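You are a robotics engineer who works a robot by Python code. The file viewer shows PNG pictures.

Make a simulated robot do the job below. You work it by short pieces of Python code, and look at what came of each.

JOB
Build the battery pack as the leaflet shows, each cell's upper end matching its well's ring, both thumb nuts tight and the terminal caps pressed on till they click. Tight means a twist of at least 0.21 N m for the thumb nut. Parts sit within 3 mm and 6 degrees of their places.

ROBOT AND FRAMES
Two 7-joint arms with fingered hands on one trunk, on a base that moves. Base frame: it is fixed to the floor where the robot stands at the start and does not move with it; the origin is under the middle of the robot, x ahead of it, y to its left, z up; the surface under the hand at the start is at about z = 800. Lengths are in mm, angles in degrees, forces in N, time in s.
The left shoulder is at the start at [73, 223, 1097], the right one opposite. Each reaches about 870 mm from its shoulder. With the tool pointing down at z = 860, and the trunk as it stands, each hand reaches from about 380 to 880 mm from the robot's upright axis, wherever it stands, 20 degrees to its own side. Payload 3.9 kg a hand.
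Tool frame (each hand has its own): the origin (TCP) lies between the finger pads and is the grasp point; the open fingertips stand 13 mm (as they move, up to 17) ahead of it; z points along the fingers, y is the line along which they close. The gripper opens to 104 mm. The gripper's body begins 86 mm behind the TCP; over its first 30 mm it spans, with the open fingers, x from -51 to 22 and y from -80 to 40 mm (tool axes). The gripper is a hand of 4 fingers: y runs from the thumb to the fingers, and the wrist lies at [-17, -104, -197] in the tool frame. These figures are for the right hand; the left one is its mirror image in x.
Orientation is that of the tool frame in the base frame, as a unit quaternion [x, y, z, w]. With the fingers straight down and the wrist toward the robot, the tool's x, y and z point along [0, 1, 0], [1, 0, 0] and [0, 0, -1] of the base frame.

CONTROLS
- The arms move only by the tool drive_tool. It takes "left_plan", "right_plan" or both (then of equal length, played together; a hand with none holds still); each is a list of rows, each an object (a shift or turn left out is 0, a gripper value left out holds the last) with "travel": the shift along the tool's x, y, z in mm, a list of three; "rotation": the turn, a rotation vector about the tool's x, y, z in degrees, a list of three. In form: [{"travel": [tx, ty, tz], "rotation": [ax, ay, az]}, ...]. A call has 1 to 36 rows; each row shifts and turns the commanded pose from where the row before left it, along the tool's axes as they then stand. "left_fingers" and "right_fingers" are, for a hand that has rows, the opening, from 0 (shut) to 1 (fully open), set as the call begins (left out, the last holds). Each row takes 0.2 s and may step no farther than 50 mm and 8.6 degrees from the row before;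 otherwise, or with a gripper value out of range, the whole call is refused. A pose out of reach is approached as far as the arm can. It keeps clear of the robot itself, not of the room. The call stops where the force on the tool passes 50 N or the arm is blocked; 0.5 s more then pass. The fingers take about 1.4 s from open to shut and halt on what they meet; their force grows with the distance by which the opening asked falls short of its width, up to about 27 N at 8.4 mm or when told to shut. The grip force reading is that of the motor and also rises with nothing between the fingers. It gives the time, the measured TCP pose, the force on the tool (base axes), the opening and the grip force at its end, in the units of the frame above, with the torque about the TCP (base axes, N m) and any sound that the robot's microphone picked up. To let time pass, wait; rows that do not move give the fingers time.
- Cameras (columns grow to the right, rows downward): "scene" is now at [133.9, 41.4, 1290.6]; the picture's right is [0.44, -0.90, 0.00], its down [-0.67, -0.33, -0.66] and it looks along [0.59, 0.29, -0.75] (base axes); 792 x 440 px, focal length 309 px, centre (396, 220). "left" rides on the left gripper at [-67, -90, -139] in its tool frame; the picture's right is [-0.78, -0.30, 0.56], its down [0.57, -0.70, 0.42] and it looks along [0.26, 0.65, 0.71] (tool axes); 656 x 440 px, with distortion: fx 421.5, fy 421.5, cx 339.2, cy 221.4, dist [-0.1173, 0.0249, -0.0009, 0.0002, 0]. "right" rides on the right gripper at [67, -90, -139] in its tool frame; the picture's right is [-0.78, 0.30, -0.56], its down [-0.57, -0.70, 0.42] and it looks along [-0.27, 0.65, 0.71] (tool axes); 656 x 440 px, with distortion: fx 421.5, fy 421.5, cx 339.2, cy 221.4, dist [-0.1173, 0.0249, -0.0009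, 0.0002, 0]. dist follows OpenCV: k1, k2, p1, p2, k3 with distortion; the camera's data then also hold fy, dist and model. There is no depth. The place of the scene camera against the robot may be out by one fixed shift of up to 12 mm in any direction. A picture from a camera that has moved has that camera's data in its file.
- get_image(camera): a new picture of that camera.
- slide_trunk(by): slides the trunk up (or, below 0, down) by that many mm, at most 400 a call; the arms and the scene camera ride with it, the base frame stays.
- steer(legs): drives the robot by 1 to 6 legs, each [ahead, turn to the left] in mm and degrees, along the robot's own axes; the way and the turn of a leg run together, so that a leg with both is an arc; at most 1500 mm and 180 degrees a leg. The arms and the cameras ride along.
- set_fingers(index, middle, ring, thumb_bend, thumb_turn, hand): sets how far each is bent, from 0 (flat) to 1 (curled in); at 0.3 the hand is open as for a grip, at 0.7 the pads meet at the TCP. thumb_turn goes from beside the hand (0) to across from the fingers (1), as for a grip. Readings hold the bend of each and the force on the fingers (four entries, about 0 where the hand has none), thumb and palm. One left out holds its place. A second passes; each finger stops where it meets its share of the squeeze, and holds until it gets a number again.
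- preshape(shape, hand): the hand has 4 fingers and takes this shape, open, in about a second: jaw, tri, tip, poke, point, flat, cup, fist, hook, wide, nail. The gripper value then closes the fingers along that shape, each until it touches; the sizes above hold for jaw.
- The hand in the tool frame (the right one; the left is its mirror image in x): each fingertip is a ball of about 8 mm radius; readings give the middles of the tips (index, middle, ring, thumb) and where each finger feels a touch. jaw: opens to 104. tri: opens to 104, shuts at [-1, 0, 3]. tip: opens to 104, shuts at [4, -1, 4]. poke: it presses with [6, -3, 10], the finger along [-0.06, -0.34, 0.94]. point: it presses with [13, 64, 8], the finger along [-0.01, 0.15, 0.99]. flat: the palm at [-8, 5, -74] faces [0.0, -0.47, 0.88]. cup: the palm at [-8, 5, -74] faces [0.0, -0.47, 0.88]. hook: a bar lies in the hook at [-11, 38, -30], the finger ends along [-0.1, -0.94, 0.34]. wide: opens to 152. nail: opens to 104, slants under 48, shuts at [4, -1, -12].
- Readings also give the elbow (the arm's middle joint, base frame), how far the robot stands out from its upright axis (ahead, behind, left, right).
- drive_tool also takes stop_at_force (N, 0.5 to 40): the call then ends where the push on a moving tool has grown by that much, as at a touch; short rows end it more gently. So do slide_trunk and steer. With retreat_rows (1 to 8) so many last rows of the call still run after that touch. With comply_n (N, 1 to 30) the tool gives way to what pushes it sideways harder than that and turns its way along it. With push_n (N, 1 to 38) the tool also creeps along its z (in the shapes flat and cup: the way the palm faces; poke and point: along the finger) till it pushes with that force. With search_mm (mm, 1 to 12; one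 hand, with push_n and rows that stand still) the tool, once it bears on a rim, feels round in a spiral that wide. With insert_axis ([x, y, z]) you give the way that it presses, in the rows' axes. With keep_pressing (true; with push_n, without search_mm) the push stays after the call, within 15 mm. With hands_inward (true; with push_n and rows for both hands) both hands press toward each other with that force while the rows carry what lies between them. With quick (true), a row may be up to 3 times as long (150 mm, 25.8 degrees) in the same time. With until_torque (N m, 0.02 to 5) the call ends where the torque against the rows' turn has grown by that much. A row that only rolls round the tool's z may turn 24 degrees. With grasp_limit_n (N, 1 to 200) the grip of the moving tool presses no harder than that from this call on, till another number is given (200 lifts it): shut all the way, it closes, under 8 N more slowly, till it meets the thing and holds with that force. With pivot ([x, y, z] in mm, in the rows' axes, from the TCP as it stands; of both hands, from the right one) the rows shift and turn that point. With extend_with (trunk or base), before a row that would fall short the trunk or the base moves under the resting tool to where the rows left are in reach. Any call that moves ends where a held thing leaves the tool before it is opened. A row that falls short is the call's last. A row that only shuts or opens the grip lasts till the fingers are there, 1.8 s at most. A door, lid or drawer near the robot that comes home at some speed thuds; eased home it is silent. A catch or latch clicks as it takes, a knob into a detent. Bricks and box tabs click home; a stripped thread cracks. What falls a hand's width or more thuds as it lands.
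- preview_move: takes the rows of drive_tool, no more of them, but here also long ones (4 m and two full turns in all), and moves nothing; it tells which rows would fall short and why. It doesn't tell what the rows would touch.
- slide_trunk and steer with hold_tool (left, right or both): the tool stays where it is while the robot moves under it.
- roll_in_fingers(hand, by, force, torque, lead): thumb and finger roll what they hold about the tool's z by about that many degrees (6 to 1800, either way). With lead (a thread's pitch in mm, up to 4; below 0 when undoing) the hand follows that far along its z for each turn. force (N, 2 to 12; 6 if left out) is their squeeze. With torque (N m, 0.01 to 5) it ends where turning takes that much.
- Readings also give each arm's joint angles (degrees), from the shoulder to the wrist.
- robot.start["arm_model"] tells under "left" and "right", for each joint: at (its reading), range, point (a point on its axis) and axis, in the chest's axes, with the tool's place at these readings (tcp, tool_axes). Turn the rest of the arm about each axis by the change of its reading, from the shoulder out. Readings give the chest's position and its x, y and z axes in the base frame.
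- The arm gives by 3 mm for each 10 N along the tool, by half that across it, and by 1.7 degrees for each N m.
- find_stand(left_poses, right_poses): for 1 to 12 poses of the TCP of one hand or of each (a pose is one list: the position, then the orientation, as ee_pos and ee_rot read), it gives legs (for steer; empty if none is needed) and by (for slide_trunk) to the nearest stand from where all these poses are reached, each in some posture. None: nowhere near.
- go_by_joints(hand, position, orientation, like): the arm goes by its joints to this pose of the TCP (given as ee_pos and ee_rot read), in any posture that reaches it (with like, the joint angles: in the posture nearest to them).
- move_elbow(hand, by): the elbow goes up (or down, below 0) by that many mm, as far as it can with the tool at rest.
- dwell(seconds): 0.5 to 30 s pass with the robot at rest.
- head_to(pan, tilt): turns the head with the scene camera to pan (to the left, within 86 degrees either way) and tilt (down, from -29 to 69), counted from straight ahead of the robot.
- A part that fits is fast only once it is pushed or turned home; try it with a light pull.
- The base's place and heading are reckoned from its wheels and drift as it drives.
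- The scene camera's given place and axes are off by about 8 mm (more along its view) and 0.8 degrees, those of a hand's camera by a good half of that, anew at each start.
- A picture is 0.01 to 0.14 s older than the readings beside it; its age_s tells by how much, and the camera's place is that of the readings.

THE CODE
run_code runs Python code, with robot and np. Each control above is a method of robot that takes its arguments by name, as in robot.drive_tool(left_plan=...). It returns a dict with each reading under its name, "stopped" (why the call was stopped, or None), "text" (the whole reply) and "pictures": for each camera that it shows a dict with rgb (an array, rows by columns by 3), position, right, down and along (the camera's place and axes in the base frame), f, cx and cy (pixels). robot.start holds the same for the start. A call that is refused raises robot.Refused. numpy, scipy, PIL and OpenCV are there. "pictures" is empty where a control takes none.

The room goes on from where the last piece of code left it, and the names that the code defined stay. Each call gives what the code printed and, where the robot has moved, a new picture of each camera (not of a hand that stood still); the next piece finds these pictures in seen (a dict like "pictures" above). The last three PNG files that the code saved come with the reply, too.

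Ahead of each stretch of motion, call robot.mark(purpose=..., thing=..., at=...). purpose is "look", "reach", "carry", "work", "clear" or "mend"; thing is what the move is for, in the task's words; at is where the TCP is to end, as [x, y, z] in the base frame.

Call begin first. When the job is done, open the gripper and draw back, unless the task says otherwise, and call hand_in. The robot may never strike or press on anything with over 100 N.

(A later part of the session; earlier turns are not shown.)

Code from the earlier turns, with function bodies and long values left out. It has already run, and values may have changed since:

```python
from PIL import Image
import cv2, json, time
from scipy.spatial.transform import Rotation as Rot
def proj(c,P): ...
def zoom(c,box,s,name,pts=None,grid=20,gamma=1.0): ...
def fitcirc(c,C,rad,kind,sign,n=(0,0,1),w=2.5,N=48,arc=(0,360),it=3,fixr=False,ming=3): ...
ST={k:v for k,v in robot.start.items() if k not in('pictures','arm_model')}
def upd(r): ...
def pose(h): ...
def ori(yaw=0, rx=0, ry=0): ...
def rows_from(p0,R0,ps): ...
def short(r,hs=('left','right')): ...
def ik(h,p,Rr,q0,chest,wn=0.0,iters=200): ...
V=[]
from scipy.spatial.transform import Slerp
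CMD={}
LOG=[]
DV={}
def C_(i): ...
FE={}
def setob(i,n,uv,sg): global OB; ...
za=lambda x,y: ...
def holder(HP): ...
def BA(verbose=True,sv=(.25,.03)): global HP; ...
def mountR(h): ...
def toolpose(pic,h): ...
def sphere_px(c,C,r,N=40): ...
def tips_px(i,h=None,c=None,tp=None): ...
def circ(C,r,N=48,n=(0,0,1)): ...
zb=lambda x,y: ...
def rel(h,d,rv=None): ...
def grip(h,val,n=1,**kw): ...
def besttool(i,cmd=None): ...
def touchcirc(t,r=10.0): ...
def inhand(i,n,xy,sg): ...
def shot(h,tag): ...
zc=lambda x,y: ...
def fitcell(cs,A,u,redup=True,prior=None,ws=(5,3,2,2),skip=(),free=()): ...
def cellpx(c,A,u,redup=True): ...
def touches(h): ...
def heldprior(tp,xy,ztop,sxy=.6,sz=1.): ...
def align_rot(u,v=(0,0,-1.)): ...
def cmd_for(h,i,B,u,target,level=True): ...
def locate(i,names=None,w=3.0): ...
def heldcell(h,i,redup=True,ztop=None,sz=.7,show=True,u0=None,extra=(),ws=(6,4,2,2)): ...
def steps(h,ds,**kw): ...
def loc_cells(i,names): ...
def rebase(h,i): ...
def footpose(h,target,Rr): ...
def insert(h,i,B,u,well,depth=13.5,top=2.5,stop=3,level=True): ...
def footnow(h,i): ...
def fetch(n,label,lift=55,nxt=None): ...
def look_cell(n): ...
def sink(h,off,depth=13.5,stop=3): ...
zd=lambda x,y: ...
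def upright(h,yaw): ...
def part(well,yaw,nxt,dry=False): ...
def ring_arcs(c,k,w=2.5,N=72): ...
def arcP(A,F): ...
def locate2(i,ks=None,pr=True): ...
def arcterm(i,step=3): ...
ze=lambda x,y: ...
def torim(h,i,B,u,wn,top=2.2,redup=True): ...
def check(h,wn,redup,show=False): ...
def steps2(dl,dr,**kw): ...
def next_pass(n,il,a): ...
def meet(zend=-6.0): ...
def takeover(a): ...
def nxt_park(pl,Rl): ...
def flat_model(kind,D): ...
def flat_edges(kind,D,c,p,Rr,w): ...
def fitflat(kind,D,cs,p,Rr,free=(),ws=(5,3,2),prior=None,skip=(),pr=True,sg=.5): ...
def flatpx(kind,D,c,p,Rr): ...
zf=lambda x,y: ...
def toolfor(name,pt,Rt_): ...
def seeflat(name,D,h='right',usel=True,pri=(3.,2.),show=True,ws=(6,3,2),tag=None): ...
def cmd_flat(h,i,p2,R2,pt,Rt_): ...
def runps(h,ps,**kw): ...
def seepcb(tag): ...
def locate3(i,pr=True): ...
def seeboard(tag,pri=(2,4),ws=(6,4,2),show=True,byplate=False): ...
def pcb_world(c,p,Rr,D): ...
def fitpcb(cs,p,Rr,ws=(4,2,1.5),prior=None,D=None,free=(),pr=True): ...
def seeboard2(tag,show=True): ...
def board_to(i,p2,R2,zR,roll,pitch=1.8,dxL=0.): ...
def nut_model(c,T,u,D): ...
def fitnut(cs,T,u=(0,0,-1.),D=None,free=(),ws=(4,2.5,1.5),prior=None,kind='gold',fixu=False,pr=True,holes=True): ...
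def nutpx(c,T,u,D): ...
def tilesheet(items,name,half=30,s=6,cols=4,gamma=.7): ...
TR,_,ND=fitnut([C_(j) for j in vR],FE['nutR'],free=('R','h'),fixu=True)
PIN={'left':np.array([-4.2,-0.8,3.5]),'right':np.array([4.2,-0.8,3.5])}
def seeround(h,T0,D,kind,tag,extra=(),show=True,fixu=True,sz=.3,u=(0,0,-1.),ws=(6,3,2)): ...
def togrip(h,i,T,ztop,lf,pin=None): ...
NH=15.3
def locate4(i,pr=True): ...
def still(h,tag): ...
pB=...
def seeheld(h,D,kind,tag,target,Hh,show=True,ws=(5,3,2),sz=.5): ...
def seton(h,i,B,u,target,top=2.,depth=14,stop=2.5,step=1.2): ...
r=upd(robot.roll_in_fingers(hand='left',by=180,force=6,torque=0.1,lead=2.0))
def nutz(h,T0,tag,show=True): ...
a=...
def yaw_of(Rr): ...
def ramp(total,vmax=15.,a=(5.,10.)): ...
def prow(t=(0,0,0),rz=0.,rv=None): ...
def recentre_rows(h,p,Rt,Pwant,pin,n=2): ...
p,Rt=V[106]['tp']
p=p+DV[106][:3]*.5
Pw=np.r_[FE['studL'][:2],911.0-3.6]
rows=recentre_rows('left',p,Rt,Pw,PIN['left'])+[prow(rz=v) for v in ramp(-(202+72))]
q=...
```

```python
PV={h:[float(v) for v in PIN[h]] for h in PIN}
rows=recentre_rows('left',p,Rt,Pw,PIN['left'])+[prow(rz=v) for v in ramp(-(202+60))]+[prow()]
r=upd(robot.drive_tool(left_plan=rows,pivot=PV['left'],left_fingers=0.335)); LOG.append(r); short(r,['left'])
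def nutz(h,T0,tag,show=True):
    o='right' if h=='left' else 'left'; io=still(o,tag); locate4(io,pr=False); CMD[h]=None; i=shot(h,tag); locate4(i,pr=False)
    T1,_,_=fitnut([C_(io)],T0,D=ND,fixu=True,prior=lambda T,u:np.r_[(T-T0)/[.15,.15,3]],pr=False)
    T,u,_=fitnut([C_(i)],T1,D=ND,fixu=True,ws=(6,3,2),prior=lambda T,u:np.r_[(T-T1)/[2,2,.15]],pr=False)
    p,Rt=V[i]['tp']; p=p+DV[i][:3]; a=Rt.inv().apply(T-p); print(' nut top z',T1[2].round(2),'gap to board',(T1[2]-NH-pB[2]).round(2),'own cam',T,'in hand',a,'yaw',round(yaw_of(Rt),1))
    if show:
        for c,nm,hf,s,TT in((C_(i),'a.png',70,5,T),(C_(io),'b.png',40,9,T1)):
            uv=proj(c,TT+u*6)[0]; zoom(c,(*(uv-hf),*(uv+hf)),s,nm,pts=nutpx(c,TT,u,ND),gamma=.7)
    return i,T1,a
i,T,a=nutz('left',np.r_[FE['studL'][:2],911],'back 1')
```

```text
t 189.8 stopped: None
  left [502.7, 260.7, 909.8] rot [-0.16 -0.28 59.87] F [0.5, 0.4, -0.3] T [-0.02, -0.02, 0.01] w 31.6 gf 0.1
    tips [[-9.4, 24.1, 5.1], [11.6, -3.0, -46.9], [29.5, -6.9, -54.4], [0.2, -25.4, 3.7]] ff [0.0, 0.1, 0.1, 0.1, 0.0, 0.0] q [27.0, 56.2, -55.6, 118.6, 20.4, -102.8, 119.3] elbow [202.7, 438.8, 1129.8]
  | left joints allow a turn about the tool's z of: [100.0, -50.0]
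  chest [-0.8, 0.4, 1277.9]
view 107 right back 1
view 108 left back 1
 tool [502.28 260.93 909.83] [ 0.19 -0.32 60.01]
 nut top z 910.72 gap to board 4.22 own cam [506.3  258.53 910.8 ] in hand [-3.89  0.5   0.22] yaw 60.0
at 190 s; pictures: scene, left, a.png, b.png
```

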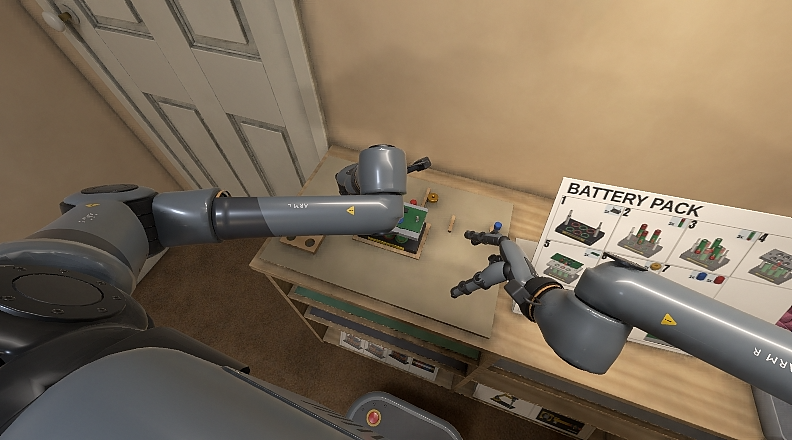

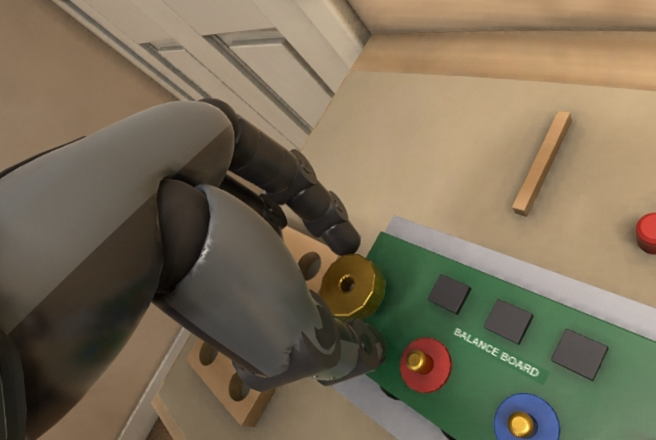

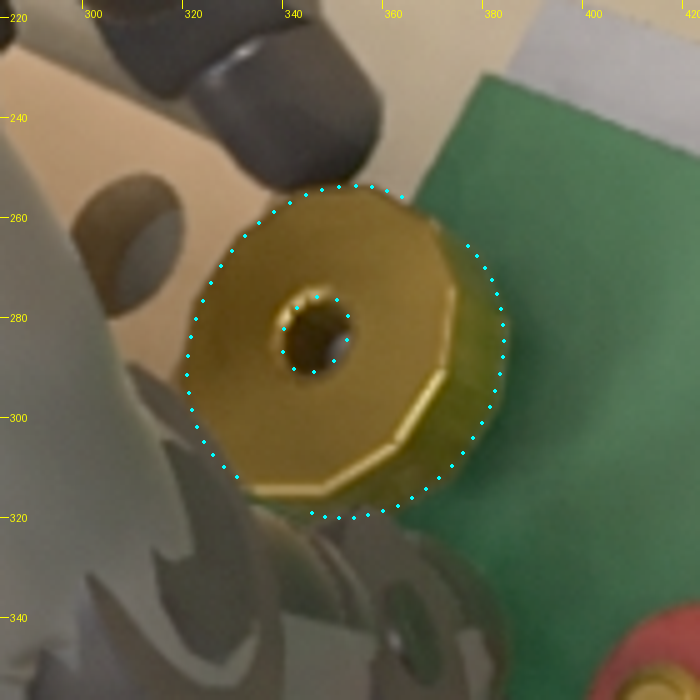

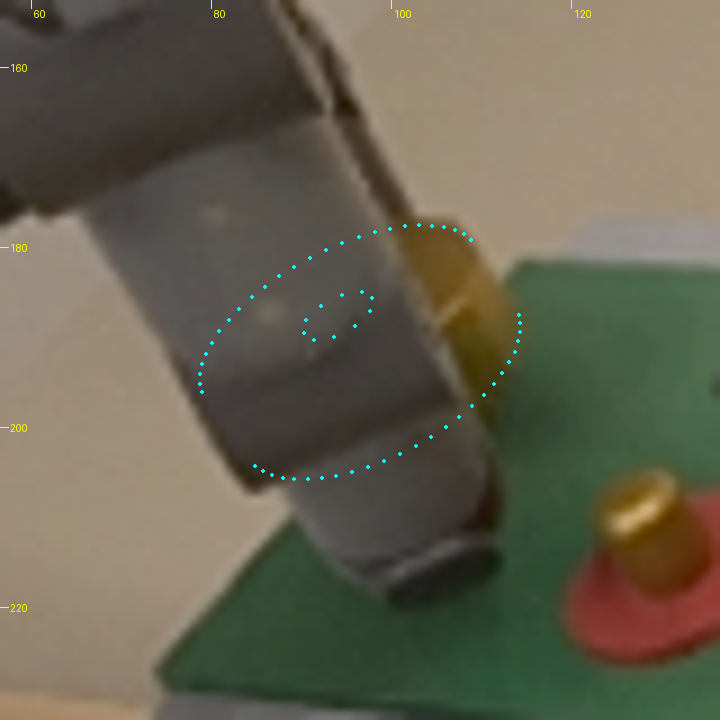

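```python
print({k:v for k,v in ST.items() if k not in('pictures','text')} if isinstance(ST,dict) else ST)
print(LOG[-1]['text'])
from PIL import Image
Image.fromarray(robot.get_image(camera='left')['pictures']['left']['rgb']).save('a.png')
Image.fromarray(robot.get_image(camera='scene')['pictures']['scene']['rgb']).save('b.png')
Image.fromarray(robot.get_image(camera='right')['pictures']['right']['rgb']).save('c.png')
```

```text
{'stopped': None, 't': 189.8, 'left_ee_pos': [502.7, 260.7, 909.8], 'left_ee_rot': [0.26, 0.966, 0.002, 0.002], 'left_force': [0.5, 0.4, -0.3], 'left_ft_torque': [-0.02, -0.02, 0.01], 'left_gripper_width': 31.6, 'left_gripper_force': 0.1, 'left_shape': 'tip', 'left_bend': [0.57, 0.93, 0.95, 0.58, 1.0], 'left_finger forces': [0.0, 0.1, 0.1, 0.1, 0.0, 0.0], 'left_fingertips': [[-9.4, 24.1, 5.1], [11.6, -3.0, -46.9], [29.5, -6.9, -54.4], [0.2, -25.4, 3.7]], 'left_joint angles': [27.0, 56.2, -55.6, 118.6, 20.4, -102.8, 119.3], 'left_elbow': [202.7, 438.8, 1129.8], 'right_ee_pos': [418.8, 13.9, 950.3], 'right_ee_rot': [0.653, 0.654, 0.273, -0.268], 'right_force': [-0.4, 0.2, 0.6], 'right_ft_torque': [-0.04, 0.0, 0.02], 'right_gripper_width': 98.5, 'right_gripper_force': 0.2, 'right_shape': 'tri', 'right_bend': [0.32, 0.32, 0.95, 0.32, 0.98], 'right_finger forces': [0.0, 0.0, 0.0, 0.0, 0.0, 0.0], 'right_fingertips': [[11.6, 55.5, 4.1], [-10.7, 57.9, 4.0], [-30.1, -7.2, -54.1], [0.1, -59.0, 1.5]], 'right_joint angles': [42.6, 65.0, -69.3, 129.0, -164.0, 36.3, -64.3], 'right_elbow': [236.9, -453.4, 1195.9], 'trunk travel left (down, up)': [-730.0, 210.0], 'robot x, y, heading': [-2.7, -1.1, 0.0], 'stands out': [545.0, 235.0, 511.0, 516.0], 'chest position': [-0.8, 0.4, 1277.9], 'chest axes': [[1.0, 0.0, -0.0001], [0.0, 1.0, -0.0001], [0.0001, 0.0001,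 1.0]], 'head pan, tilt': [23.0, 55.0], 'taken': '', "left joints allow a turn about the tool's z of": [100.0, -50.0], 'left_mean force': [-0.64, -0.98, -0.12], 'left_touch': [[-7.2, 12.2, 4.5], None, None, [-0.9, -13.1, 2.5]], 'right_mean force': [-0.13, -0.06, 0.02], 'stopped in row 7 (left hand)': "the force on the tool changed by as much as was asked; the commanded pose now lies on the row's line, as far along as the tool got", 'stopped in row 6 (left hand)': "the force on the tool changed by as much as was asked; the commanded pose now lies on the row's line, as far along as the tool got", "right joints allow a turn about the tool's z of": [320.0, -150.0], 'right_touch': [[11.0, 38.9, 3.3], [-11.4, 38.4, 4.1], None, [-1.2, -44.6, 0.1]], 'stopped in row 8 (right hand)': "the force on the tool changed by as much as was asked; the commanded pose now lies on the row's line, as far along as the tool got", 'stopped in row 11 (right hand)': "the force on the tool changed by as much as was asked; the commanded pose now lies on the row's line, as far along as the tool got", 'stopped in row 16 (left hand)': "the force on the tool changed by as much as was asked; the commanded pose now lies on the row's line, as far along as the tool got", 'fingers rolled': 180.0, 'strokes': 2}
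t: 189.8
left_ee_pos: [502.7, 260.7, 909.8]
left_ee_rot: [0.26, 0.966, 0.002, 0.002]
left_force: [0.5, 0.4, -0.3]
left_ft_torque: [-0.02, -0.02, 0.01]
left_gripper_width: 31.6
left_gripper_force: 0.1
left_shape: tip
left_bend: [0.57, 0.93, 0.95, 0.58, 1.0]
left_finger forces: [0.0, 0.1, 0.1, 0.1, 0.0, 0.0]
left_fingertips: [[-9.4, 24.1, 5.1], [11.6, -3.0, -46.9], [29.5, -6.9, -54.4], [0.2, -25.4, 3.7]]
left_joint angles: [27.0, 56.2, -55.6, 118.6, 20.4, -102.8, 119.3]
left_elbow: [202.7, 438.8, 1129.8]
right_ee_pos: [418.8, 13.9, 950.3]
right_ee_rot: [0.653, 0.654, 0.273, -0.268]
right_force: [-0.4, 0.2, 0.6]
right_ft_torque: [-0.04, 0.0, 0.02]
right_gripper_width: 98.5
right_gripper_force: 0.2
right_shape: tri
right_bend: [0.32, 0.32, 0.95, 0.32, 0.98]
right_finger forces: [0.0, 0.0, 0.0, 0.0, 0.0, 0.0]
right_fingertips: [[11.6, 55.5, 4.1], [-10.7, 57.9, 4.0], [-30.1, -7.2, -54.1], [0.1, -59.0, 1.5]]
right_joint angles: [42.6, 65.0, -69.3, 129.0, -164.0, 36.3, -64.3]
right_elbow: [236.9, -453.4, 1195.9]
left joints allow a turn about the tool's z of: [100.0, -50.0]
trunk travel left (down, up): [-730.0, 210.0]
robot x, y, heading: [-2.7, -1.1, 0.0]
stands out: [545.0, 235.0, 511.0, 516.0]
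chest position: [-0.8, 0.4, 1277.9]
chest axes: [[1.0, 0.0, -0.0001], [0.0, 1.0, -0.0001], [0.0001, 0.0001, 1.0]]
head pan, tilt: [23.0, 55.0]
at 190 s; pictures: a.png, b.png, c.png
```

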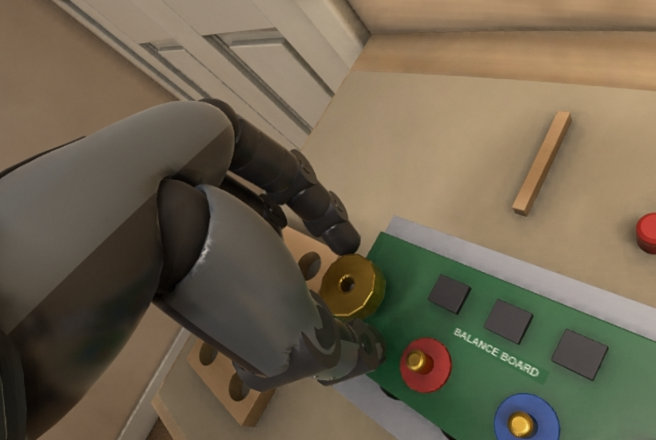

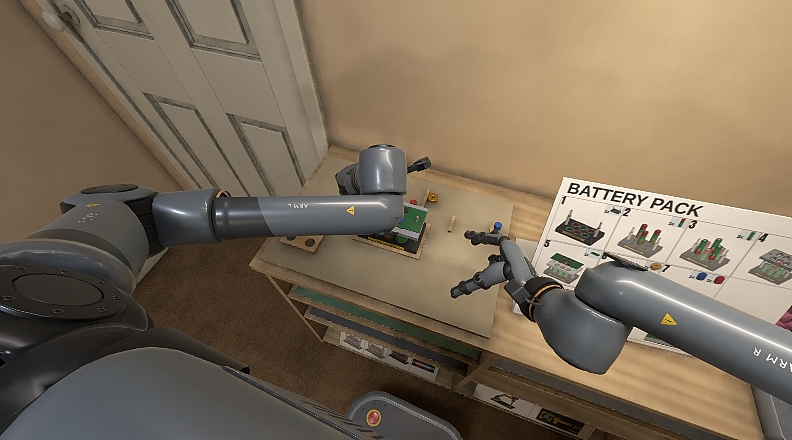

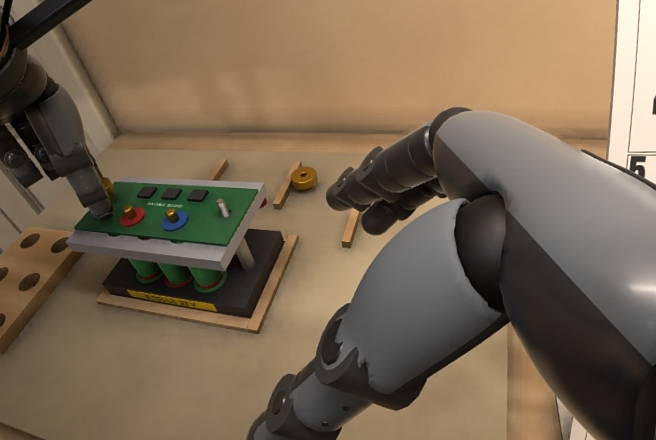

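```python
for tot in (120,180,235):
    r=robot.preview_move(left_plan=[prow(rz=v) for v in ramp(tot)],pivot=PV['left']); print(tot,r['text'])
print([ (k,j['range']) for k,j in enumerate(robot.start['arm_model']['left']['joints'])] if 'joints' in robot.start['arm_model']['left'] else robot.start['arm_model']['left'])
for r in LOG[-4:]: print(r['t'], r.get('left_joint angles'), r.get('left_ee_pos'), yaw_of(Rot.from_quat(r['left_ee_rot'])), [l for l in r['text'].split('\n') if 'allow' in l])
```

```text
120 every row is in reach
left fingertips at the last pose, as now bent (base frame): [[513.0, 234.0, 906.0], [517.0, 267.0, 957.0], [531.0, 280.0, 965.0], [496.0, 281.0, 908.0]]
180 every row is in reach
left fingertips at the last pose, as now bent (base frame): [[488.0, 238.0, 906.0], [519.0, 252.0, 957.0], [538.0, 246.0, 965.0], [521.0, 277.0, 908.0]]
235 every row is in reach
left fingertips at the last pose, as now bent (base frame): [[480.0, 260.0, 906.0], [508.0, 242.0, 957.0], [514.0, 224.0, 965.0], [530.0, 255.0, 908.0]]
{'at': [7.87, 59.46, 42.49, 135.28, 75.44, -115.08, 25.45], 'range': [[-66.0, 170.0], [-23.0, 147.0], [-147.0, 147.0], [2.0, 144.0], [-164.0, 164.0], [-115.0, 115.0], [-172.0, 172.0]], 'point': [[69.8, 153.4, 0.1], [72.6, 222.8, 0.3], [81.4, 297.4, -43.2], [121.9, 480.7, -124.6], [181.5, 462.9, -30.2], [294.9, 428.2, 178.2], [328.0, 428.2, 134.3]], 'axis': [[0.0, -0.9553, -0.2957], [0.9906, -0.0405, 0.131], [-0.1014, -0.8593, 0.5013], [0.7371, -0.4033, -0.5422], [-0.398, 0.3893, -0.8307], [-0.3432, -0.9029, -0.2587], [-0.6019, 0.0, 0.7986]], 'slides': [False, False, False, False, False, False, False], 'tcp': [399.4, 411.5, -18.3], 'tool_axes': [[0.0, 1.0, 0.0], [1.0, 0.0, 0.0001], [0.0001, 0.0, -1.0]]}
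172.3 [-2.6, 40.0, -11.6, 122.5, 35.7, -68.8, 6.9] [507.0, 259.9, 926.5] -22.174931590406164 ["left joints allow a turn about the tool's z of: [200.0, -110.0]"]
176.1 [-2.6, 39.5, -11.7, 120.1, 37.4, -67.2, 5.7] [508.4, 261.2, 913.3] -22.02332287971148 ["left joints allow a turn about the tool's z of: [200.0, -120.0]"]
184.7 [53.6, 48.3, -62.3, 86.0, 88.1, -115.2, -154.4] [504.3, 257.0, 911.1] 157.7199339135114 []
189.8 [27.0, 56.2, -55.6, 118.6, 20.4, -102.8, 119.3] [502.7, 260.7, 909.8] 59.87192825680765 ["left joints allow a turn about the tool's z of: [100.0, -50.0]"]
at 190 s; pictures: scene
```

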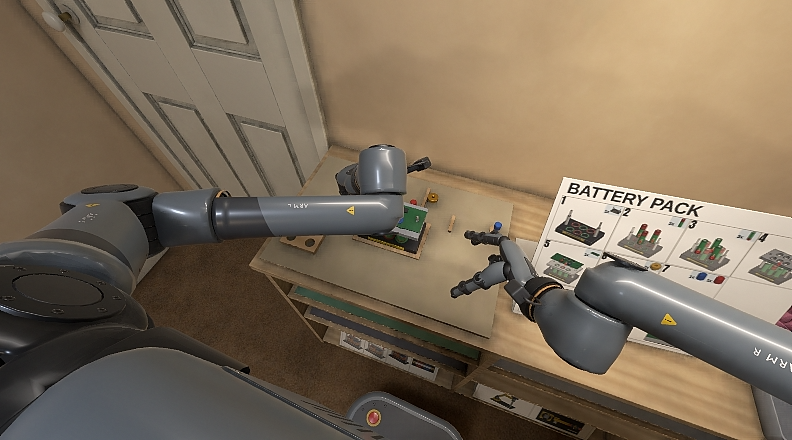

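```python
robot.mark(purpose='work',thing='left thumb nut',at=[503,257,909])
pv=[-4.0,0.2,3.5]
rows=[prow()]*4+[prow(t=(0,0,v/360*1.0),rz=v) for v in ramp(235)]
try:
    r=upd(robot.drive_tool(left_plan=rows,pivot=pv,left_fingers=0.,grasp_limit_n=8,until_torque=.15))
except robot.Refused as e:
    print('refused',e)
    rows=[prow()]*4+[prow(rz=v) for v in ramp(235)]
    r=upd(robot.drive_tool(left_plan=rows,pivot=pv,left_fingers=0.,grasp_limit_n=8,until_torque=.15))
LOG.append(r); CMD['left']=None; short(r,['left']); print(r['text'])
i,T1,a=nutz('left',np.array([505.9,258.1,910.2]),'stroke1')
```

```text
t 195.3 stopped: None
  left [504.8, 254.7, 910.9] rot [   0.16   -0.01 -175.06] F [-1.3, -1.4, -0.4] T [-0.01, 0.02, 0.05] w 23.6 gf 8.1
    tips [[-8.4, 18.2, 4.5], [11.0, -1.8, -57.9], [30.1, -3.8, -64.2], [0.0, -19.7, 3.2]] ff [8.2, 0.1, 0.0, 0.0, 6.8, 0.0] q [64.2, 53.7, -76.4, 81.7, 109.1, -99.6, -135.6] elbow [317.1, 391.4, 1238.7]
  | left_touch: [[-8.2, 12.7, 4.2], -, -, [-1.6, -14.6, 2.9]]
  | left joints allow a turn about the tool's z of: [50.0, -120.0]
  chest [0.2, -0.1, 1278.1]
t: 195.3
left_ee_pos: [504.8, 254.7, 910.9]
left_ee_rot: [0.737, -0.676, 0.001, 0.001]
left_force: [-1.3, -1.4, -0.4]
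left_ft_torque: [-0.01, 0.02, 0.05]
left_gripper_width: 23.6
left_gripper_force: 8.1
left_shape: tip
left_bend: [0.62, 1.0, 1.0, 0.61, 1.0]
left_finger forces: [8.2, 0.1, 0.0, 0.0, 6.8, 0.0]
left_fingertips: [[-8.4, 18.2, 4.5], [11.0, -1.8, -57.9], [30.1, -3.8, -64.2], [0.0, -19.7, 3.2]]
left_touch: [[-8.2, 12.7, 4.2], -, -, [-1.6, -14.6, 2.9]]
left_joint angles: [64.2, 53.7, -76.4, 81.7, 109.1, -99.6, -135.6]
left_elbow: [317.1, 391.4, 1238.7]
right_ee_pos: [418.9, 13.7, 950.4]
right_ee_rot: [0.653, 0.654, 0.273, -0.268]
right_force: [-0.1, 0.7, -0.3]
right_ft_torque: [0.02, 0.0, -0.01]
right_gripper_width: 98.5
right_gripper_force: 0.1
right_shape: tri
right_bend: [0.32, 0.32, 0.95, 0.32, 0.98]
right_finger forces: [0.0, 0.0, 0.1, 0.0, 0.0, 0.0]
right_fingertips: [[11.6, 55.5, 4.1], [-10.7, 57.9, 4.0], [-30.1, -7.2, -54.1], [0.1, -59.0, 1.5]]
right_joint angles: [42.6, 64.9, -69.3, 128.9, -164.1, 36.2, -64.3]
right_elbow: [236.9, -453.4, 1195.9]
left joints allow a turn about the tool's z of: [50.0, -120.0]
trunk travel left (down, up): [-730.0, 210.0]
robot x, y, heading: [-2.7, -1.1, 0.0]
stands out: [670.0, 235.0, 463.0, 517.0]
chest position: [0.2, -0.1, 1278.1]
chest axes: [[1.0, 0.0002, -0.0001], [-0.0002, 1.0, 0.0001], [0.0001, -0.0001, 1.0]]
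head pan, tilt: [23.0, 55.0]
view 109 right stroke1
view 110 left stroke1
 tool [505.73 255.23 910.74] [   0.06   -0.3  -174.92]
 nut top z 910.09 gap to board 3.59 own cam [506.01 258.38 910.12] in hand [-2.99  0.12  0.14] yaw -174.9
at 195 s; pictures: scene, left, a.png, b.png
```

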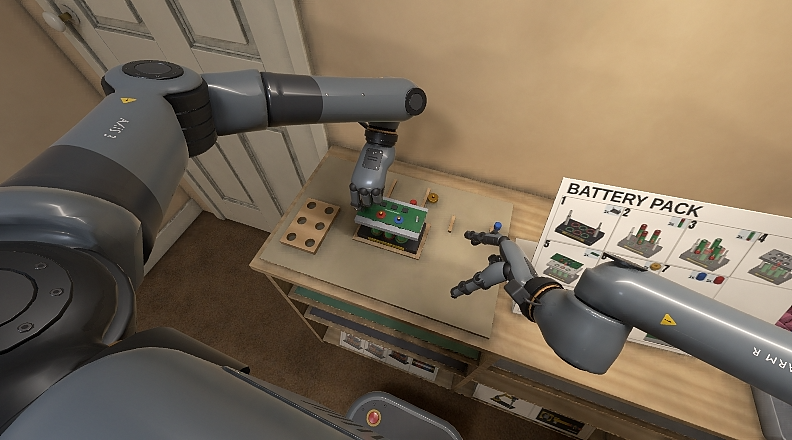

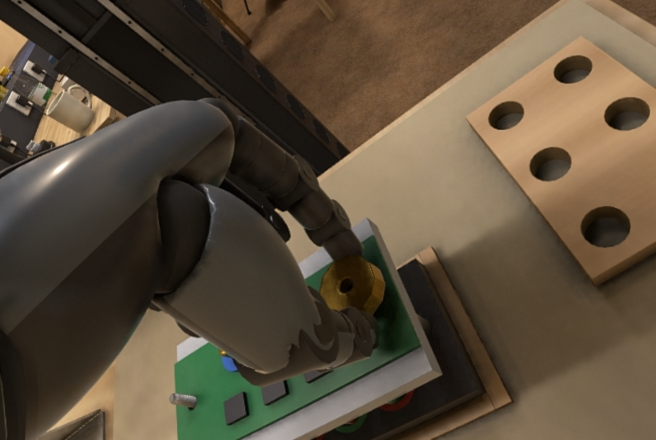

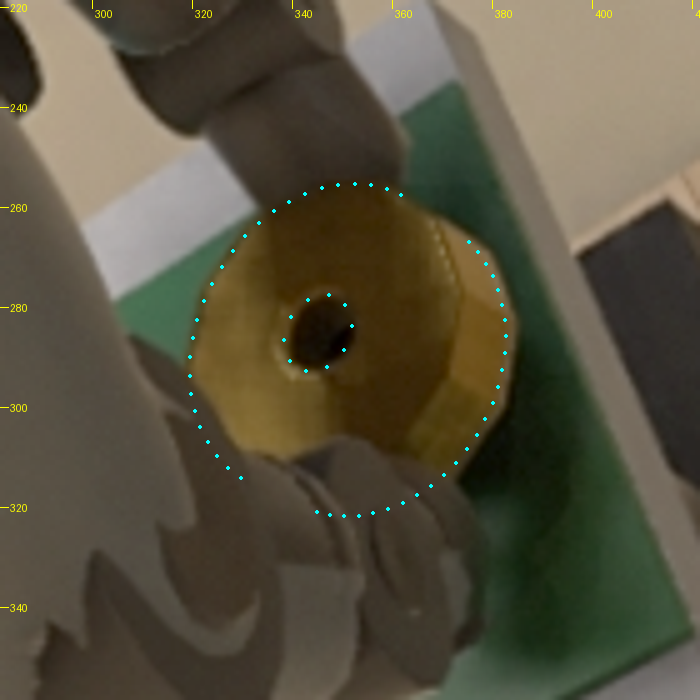

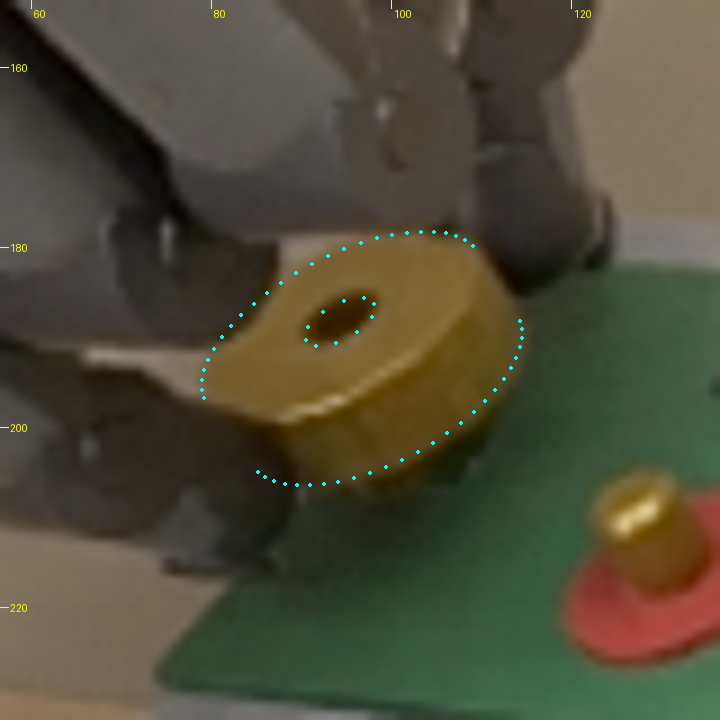

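```python
def back(h,deg,pv,lf=.32,wait=2,dz=0.,t0=(0,0,0)):
    rr=ramp(-deg,vmax=18.,a=(6.,12.))
    rows=[prow()]*(wait-1)+[prow(t=t0)]+[prow(t=(0,0,dz*v/-deg),rz=v) for v in rr]
    r=upd(robot.drive_tool(**{h+'_plan':rows,h+'_fingers':lf},pivot=list(pv))); LOG.append(r); CMD[h]=None
    print('back: t',r['t'],r['stopped'],r[h+'_ee_pos'],'yaw',round(yaw_of(pose(h)[1]),1),'F',r[h+'_force'],'w',r[h+'_gripper_width'],'ff',r[h+'_finger forces'],'pivot at',pose(h)[0]+pose(h)[1].apply(pv),'q',r[h+'_joint angles']); return r
def fwd(h,deg,pv,pitch=1.2,lim=8,tq=.12,wait=4,vmax=15.):
    rows=[prow()]*wait+[prow(t=(0,0,v/360*pitch),rz=v) for v in ramp(deg,vmax=vmax)]
    r=upd(robot.drive_tool(**{h+'_plan':rows,h+'_fingers':0.},pivot=list(pv),grasp_limit_n=lim,until_torque=tq)); LOG.append(r); CMD[h]=None
    print('fwd: t',r['t'],r['stopped'],r[h+'_ee_pos'],'yaw',round(yaw_of(pose(h)[1]),1),'F',r[h+'_force'],'T',r[h+'_ft_torque'],'w',r[h+'_gripper_width'],'ff',r[h+'_finger forces'],'touch',r.get(h+'_touch'),'pivot at',pose(h)[0]+pose(h)[1].apply(pv),'q',r[h+'_joint angles']); return r
robot.mark(purpose='work',thing='left thumb nut',at=[503,257,908])
r=back('left',235,pv)
i,T,u=seeround('left',np.array([505.9,258.1,910.1]),ND,'gold','back1')
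```

```text
back: t 200.4 None [502.5, 260.3, 911.3] yaw 60.3 F [0.9, -0.1, -0.3] w 31.9 ff [0.0, 0.0, 0.0, 0.0, 0.1, 0.0] pivot at [506.09 258.51 907.8 ] q [32.4, 59.9, -61.5, 119.5, 25.0, -101.0, 123.9]
view 111 left back1
 tool [503.24 260.33 911.42] [ 0.18 -0.33 60.38]
gold [506.16 259.21 910.31] tilt [0.   0.02] {}
    {'low': (14, -0.15), 'top': (25, -0.41)} hole [-0.39 -1.11]
 top in hand [-3.09  0.46  1.12]
at 200 s; pictures: scene, left, a.png
```

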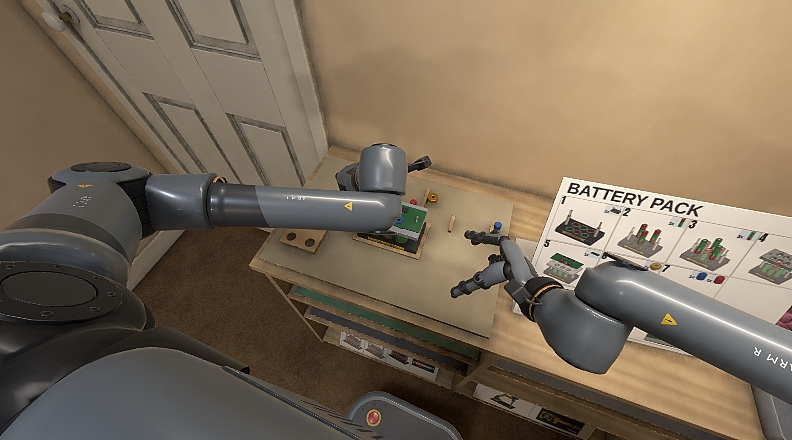

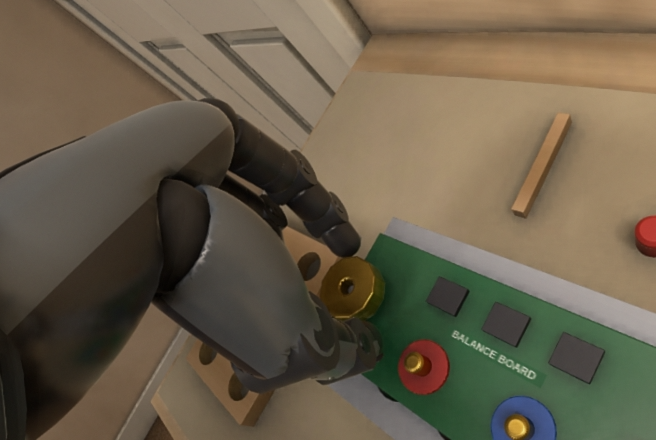

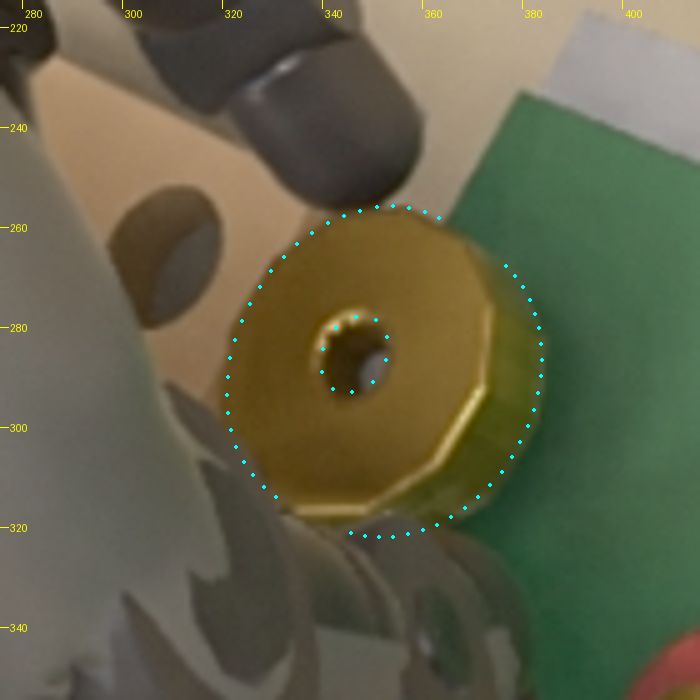

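```python
def fwd(h,deg,pv,pitch=1.2,lim=8,tq=.12,wait=4,vmax=15.,t0=(0,0,0)):
    rows=[prow(t=t0)]+[prow()]*(wait-1)+[prow(t=(0,0,v/360*pitch),rz=v) for v in ramp(deg,vmax=vmax)]
    r=upd(robot.drive_tool(**{h+'_plan':rows,h+'_fingers':0.},pivot=list(pv),grasp_limit_n=lim,until_torque=tq)); LOG.append(r); CMD[h]=None
    print('fwd: t',r['t'],r['stopped'],r[h+'_ee_pos'],'yaw',round(yaw_of(pose(h)[1]),1),'F',r[h+'_force'],'T',r[h+'_ft_torque'],'w',r[h+'_gripper_width'],'ff',r[h+'_finger forces'],'touch',r.get(h+'_touch'),'pivot at',pose(h)[0]+pose(h)[1].apply(pv),'q',r[h+'_joint angles']); return r
r=fwd('left',235,pv,t0=(0,0,.8))
i,T1,a=nutz('left',np.array([505.9,258.1,909.3]),'stroke2')
if r['stopped'] is None and abs(a[0]-pv[0])<2 and abs(a[1]-pv[1])<2:
    r=back('left',235,pv)
    r=fwd('left',235,pv)
    i,T1,a=nutz('left',np.array([505.9,258.1,T1[2]-.8]),'stroke3')
```

```text
fwd: t 206.1 None [505.4, 254.9, 909.5] yaw -174.9 F [-1.6, 1.4, -0.2] T [0.03, 0.02, 0.07] w 23.9 ff [5.6, 0.1, 0.0, 0.0, 4.1, 0.0] touch [[-6.8, 12.5, 3.6], None, None, [-1.8, -13.6, 3.0]] pivot at [504.82 258.88 906.01] q [66.6, 53.9, -79.6, 81.5, 111.2, -98.6, -135.8]
view 112 right stroke2
view 113 left stroke2
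 tool [505.9  255.1  909.51] [  -0.34    0.27 -174.82]
 nut top z 909.64 gap to board 3.14 own cam [505.88 258.57 909.67] in hand [-3.03  0.38  0.31] yaw -174.8
back: t 211.2 None [502.6, 261.4, 910.5] yaw 60.0 F [-0.2, -0.3, -1.2] w 32.7 ff [0.2, 0.1, 0.0, 0.1, 0.0, 0.0] pivot at [506.18 259.58 907.01] q [35.3, 61.8, -64.9, 120.1, 26.9, -99.5, 125.9]
fwd: t 216.9 None [504.7, 253.5, 909.6] yaw -174.9 F [-2.5, 0.4, -0.4] T [0.02, 0.04, 0.08] w 21.8 ff [8.5, 0.0, 0.0, 0.0, 5.4, 0.1] touch [[-7.0, 12.9, 5.4], None, None, [0.2, -14.1, 1.7]] pivot at [504.15 257.46 906.09] q [67.7, 54.1, -81.6, 81.4, 112.3, -97.2, -136.7]
view 114 right stroke3
view 115 left stroke3
 tool [505.39 254.53 910.31] [   0.06   -0.48 -174.83]
 nut top z 908.99 gap to board 2.49 own cam [506.04 258.48 909.02] in hand [-2.55  0.19  0.99] yaw -174.8
at 217 s; pictures: scene, left, a.png, b.png
```

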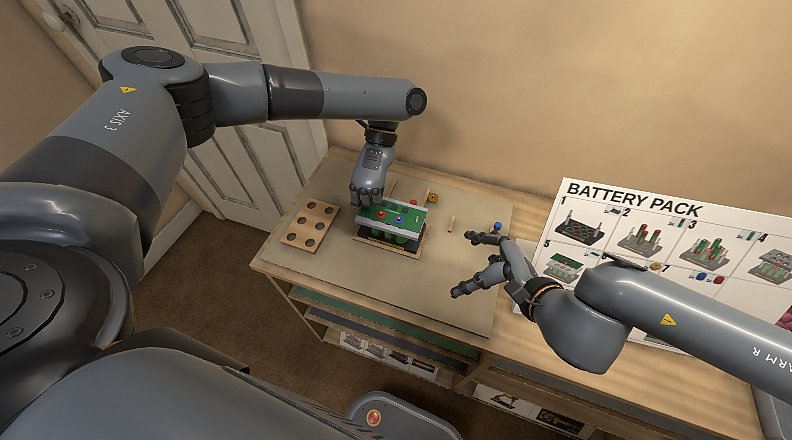

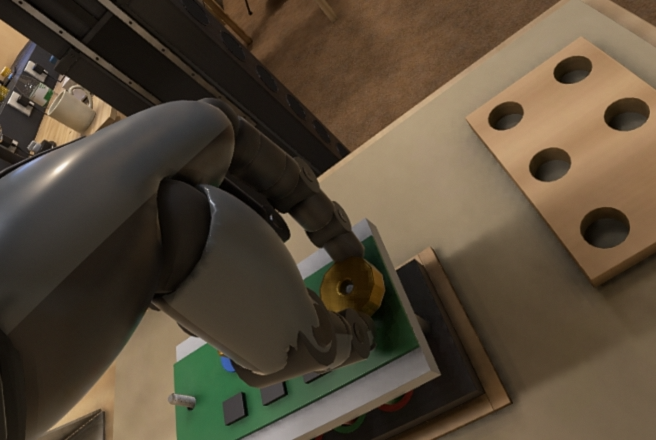

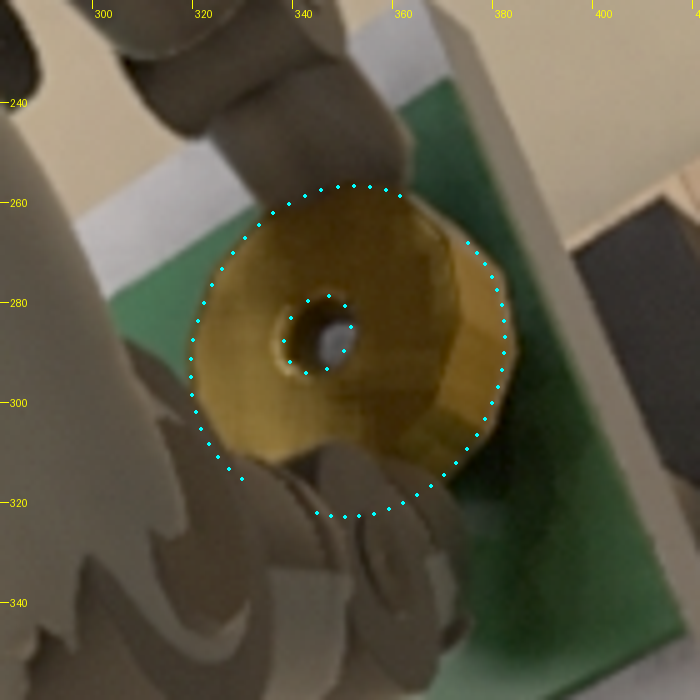

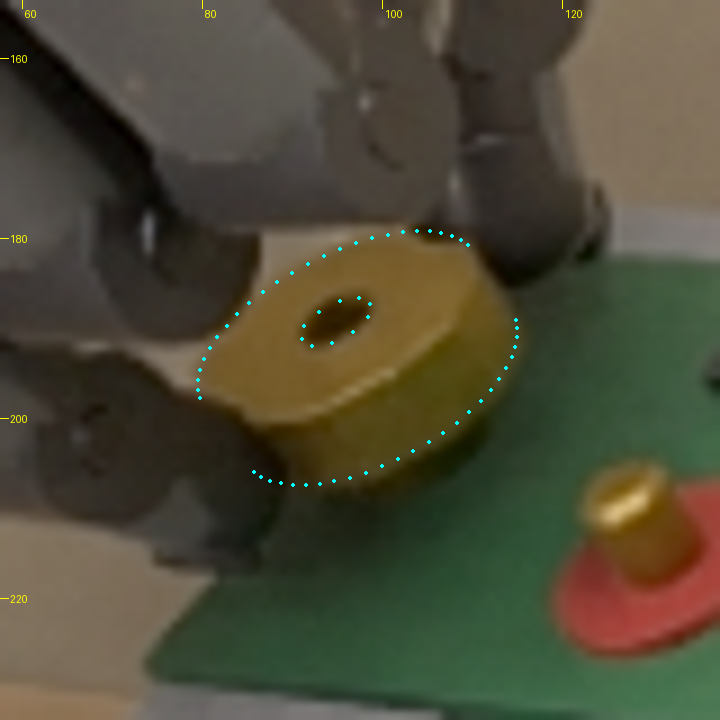

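```python
for k in (4,5):
    r=back('left',235,pv,dz=.6 if k==4 else 0.)
    r=fwd('left',235,pv,pitch=1.0,lim=10,tq=.15)
    i,T1,a=nutz('left',np.array([505.9,258.1,T1[2]-.65]),'stroke%d'%k)
    if r['stopped'] is not None or abs(a[0]-pv[0])>2.2 or abs(a[1]-pv[1])>2: break
```

```text
back: t 222.0 None [502.7, 261.1, 912.2] yaw 60.0 F [-0.6, 0.2, 1.0] w 31.5 ff [0.1, 0.0, 0.1, 0.0, 0.0, 0.0] pivot at [506.28 259.28 908.71] q [38.2, 63.5, -68.1, 120.7, 28.9, -98.2, 127.9]
fwd: t 227.5 None [505.3, 255.0, 909.8] yaw -175.1 F [-3.6, 0.4, 1.0] T [0.0, 0.02, 0.04] w 22.0 ff [11.6, 0.1, 0.1, 0.0, 7.5, 0.0] touch [[-7.8, 14.0, 3.5], None, None, [0.6, -12.9, 3.0]] pivot at [504.76 258.99 906.33] q [68.6, 53.7, -82.8, 81.1, 112.7, -96.9, -136.7]
view 116 right stroke4
view 117 left stroke4
 tool [506.   255.19 910.29] [  -0.02    0.42 -175.05]
 nut top z 908.45 gap to board 1.95 own cam [506.22 258.42 908.47] in hand [-2.9   0.82  1.77] yaw -175.0
back: t 233.6 None [500.6, 260.1, 911.1] yaw 60.0 F [0.4, 0.2, -0.5] w 32.3 ff [0.1, 0.1, 0.1, 0.0, 0.0, 0.0] pivot at [504.19 258.29 907.62] q [38.6, 63.6, -68.7, 120.8, 29.1, -98.1, 128.4]
fwd: t 239.2 None [503.9, 255.6, 910.2] yaw -175.1 F [-2.1, 0.1, -0.4] T [-0.02, -0.04, 0.03] w 22.8 ff [9.3, 0.0, 0.0, 0.1, 7.1, 0.1] touch [[-8.0, 12.8, 4.5], None, None, [0.0, -14.2, 1.8]] pivot at [503.37 259.57 906.7 ] q [68.7, 54.0, -83.4, 81.5, 113.0, -96.1, -137.0]
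view 118 right stroke5
view 119 left stroke5
 tool [504.57 255.04 910.68] [   0.13   -0.24 -175.  ]
 nut top z 907.77 gap to board 1.27 own cam [506.02 258.63 907.8 ] in hand [-3.15 -0.04  2.45] yaw -175.0
at 239 s; pictures: scene, a.png, b.png
```

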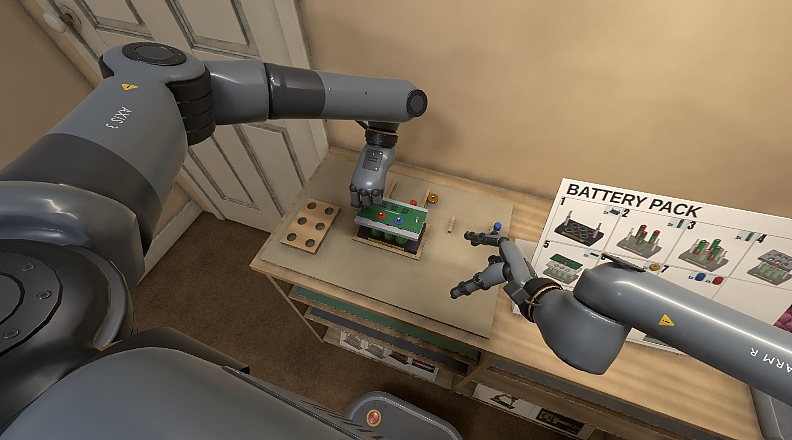

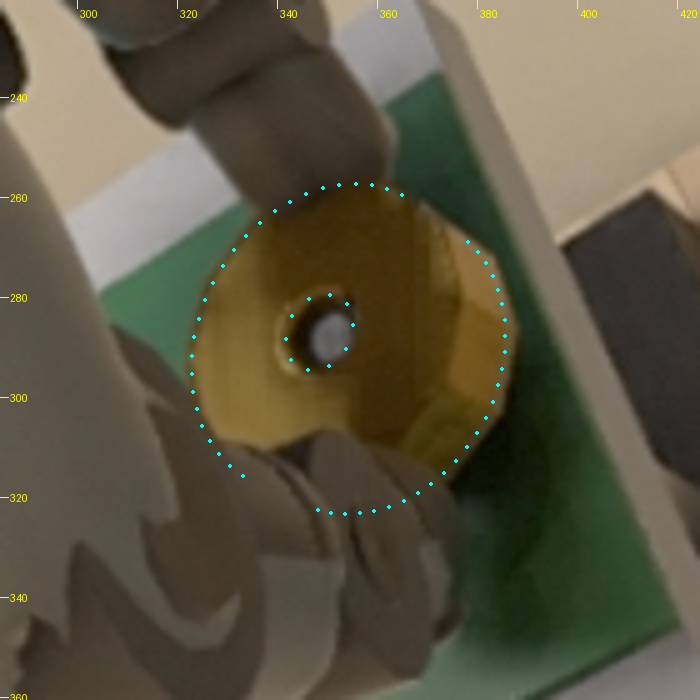

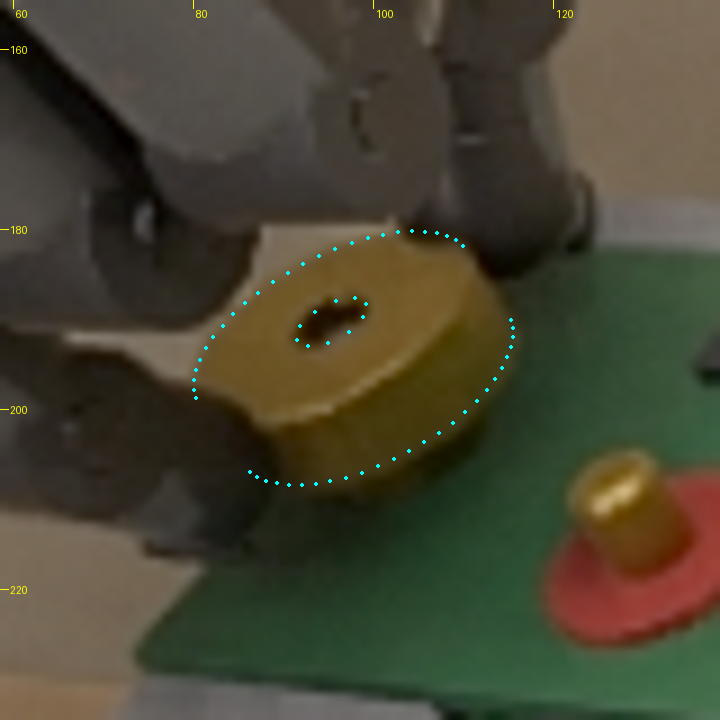

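```python
def corr(h,pv,xy,ztcp,g=1.,cap=3.):
    p,Rt=pose(h); P=p+Rt.apply(pv); d=np.r_[np.array(xy)-P[:2],ztcp-p[2]]*g; d=np.clip(d,-cap,cap); print('  corr',d); return Rt.inv().apply(d)
XY={'left':(505.3,258.5)}
r=back('left',235,pv,dz=3.)
r=fwd('left',235,pv,pitch=1.0,lim=10,tq=.15,t0=corr('left',pv,XY['left'],T1[2]-.2))
i,T1,a=nutz('left',np.array([505.9,258.1,T1[2]-.65]),'stroke6')
```

```text
back: t 244.4 None [501.9, 259.6, 906.7] yaw 60.0 F [1.0, -0.3, 0.5] w 30.9 ff [0.0, 0.0, 0.0, 0.1, 0.0, 0.1] pivot at [505.48 257.78 903.21] q [40.5, 64.0, -71.2, 120.5, 29.8, -97.3, 129.6]
  corr [-0.18  0.72  0.87]
fwd: t 250.1 stopped in row 21 (left hand): the torque grew by the amount asked; the commanded pose is now the measured one [506.3, 259.5, 906.1] yaw -163.4 F [-1.6, 2.6, 0.8] T [0.0, -0.01, 0.14] w 23.5 ff [8.6, 0.0, 0.1, 0.0, 9.1, 0.1] touch [[-6.9, 11.9, 4.0], None, None, [0.4, -12.4, 1.9]] pivot at [504.97 263.28 902.6 ] q [68.8, 56.0, -83.9, 80.1, 118.0, -92.2, -130.3]
view 120 right stroke6
Traceback (most recent call last):
  File "code92", line 11, in locate4
    c=C_(i); e,nr,ok,K=flat_edges('plate',PD,c,ppl,Rpl,w); ok&=np.isin(K,['ex+1','ex-1','ey+1','ey-1']); W=ppl+Rpl.apply(flat_model('plate',PD)[0])
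  File "code12", line 13, in C_
    def C_(i): return corr(V[i]['pic'],V[i]['cam'],None,DV.get(i))
                      ~~~~^^^^^^^^^^^^^^^^^^^^^^^^^^^^^^^^^^^^^^^^
  File "code105", line 2, in corr
    p,Rt=pose(h); P=p+Rt.apply(pv); d=np.r_[np.array(xy)-P[:2],ztcp-p[2]]*g; d=np.clip(d,-cap,cap); print('  corr',d); return Rt.inv().apply(d)
         ~~~~^^^
  File "code7", line 8, in pose
    def pose(h): return np.array(ST[h+'_ee_pos'],float),Rot.from_quat(ST[h+'_ee_rot'])
                                    ~^~~~~~~~~~
TypeError: unsupported operand type(s) for +: 'dict' and 'str'
at 250 s; pictures: scene, left
```

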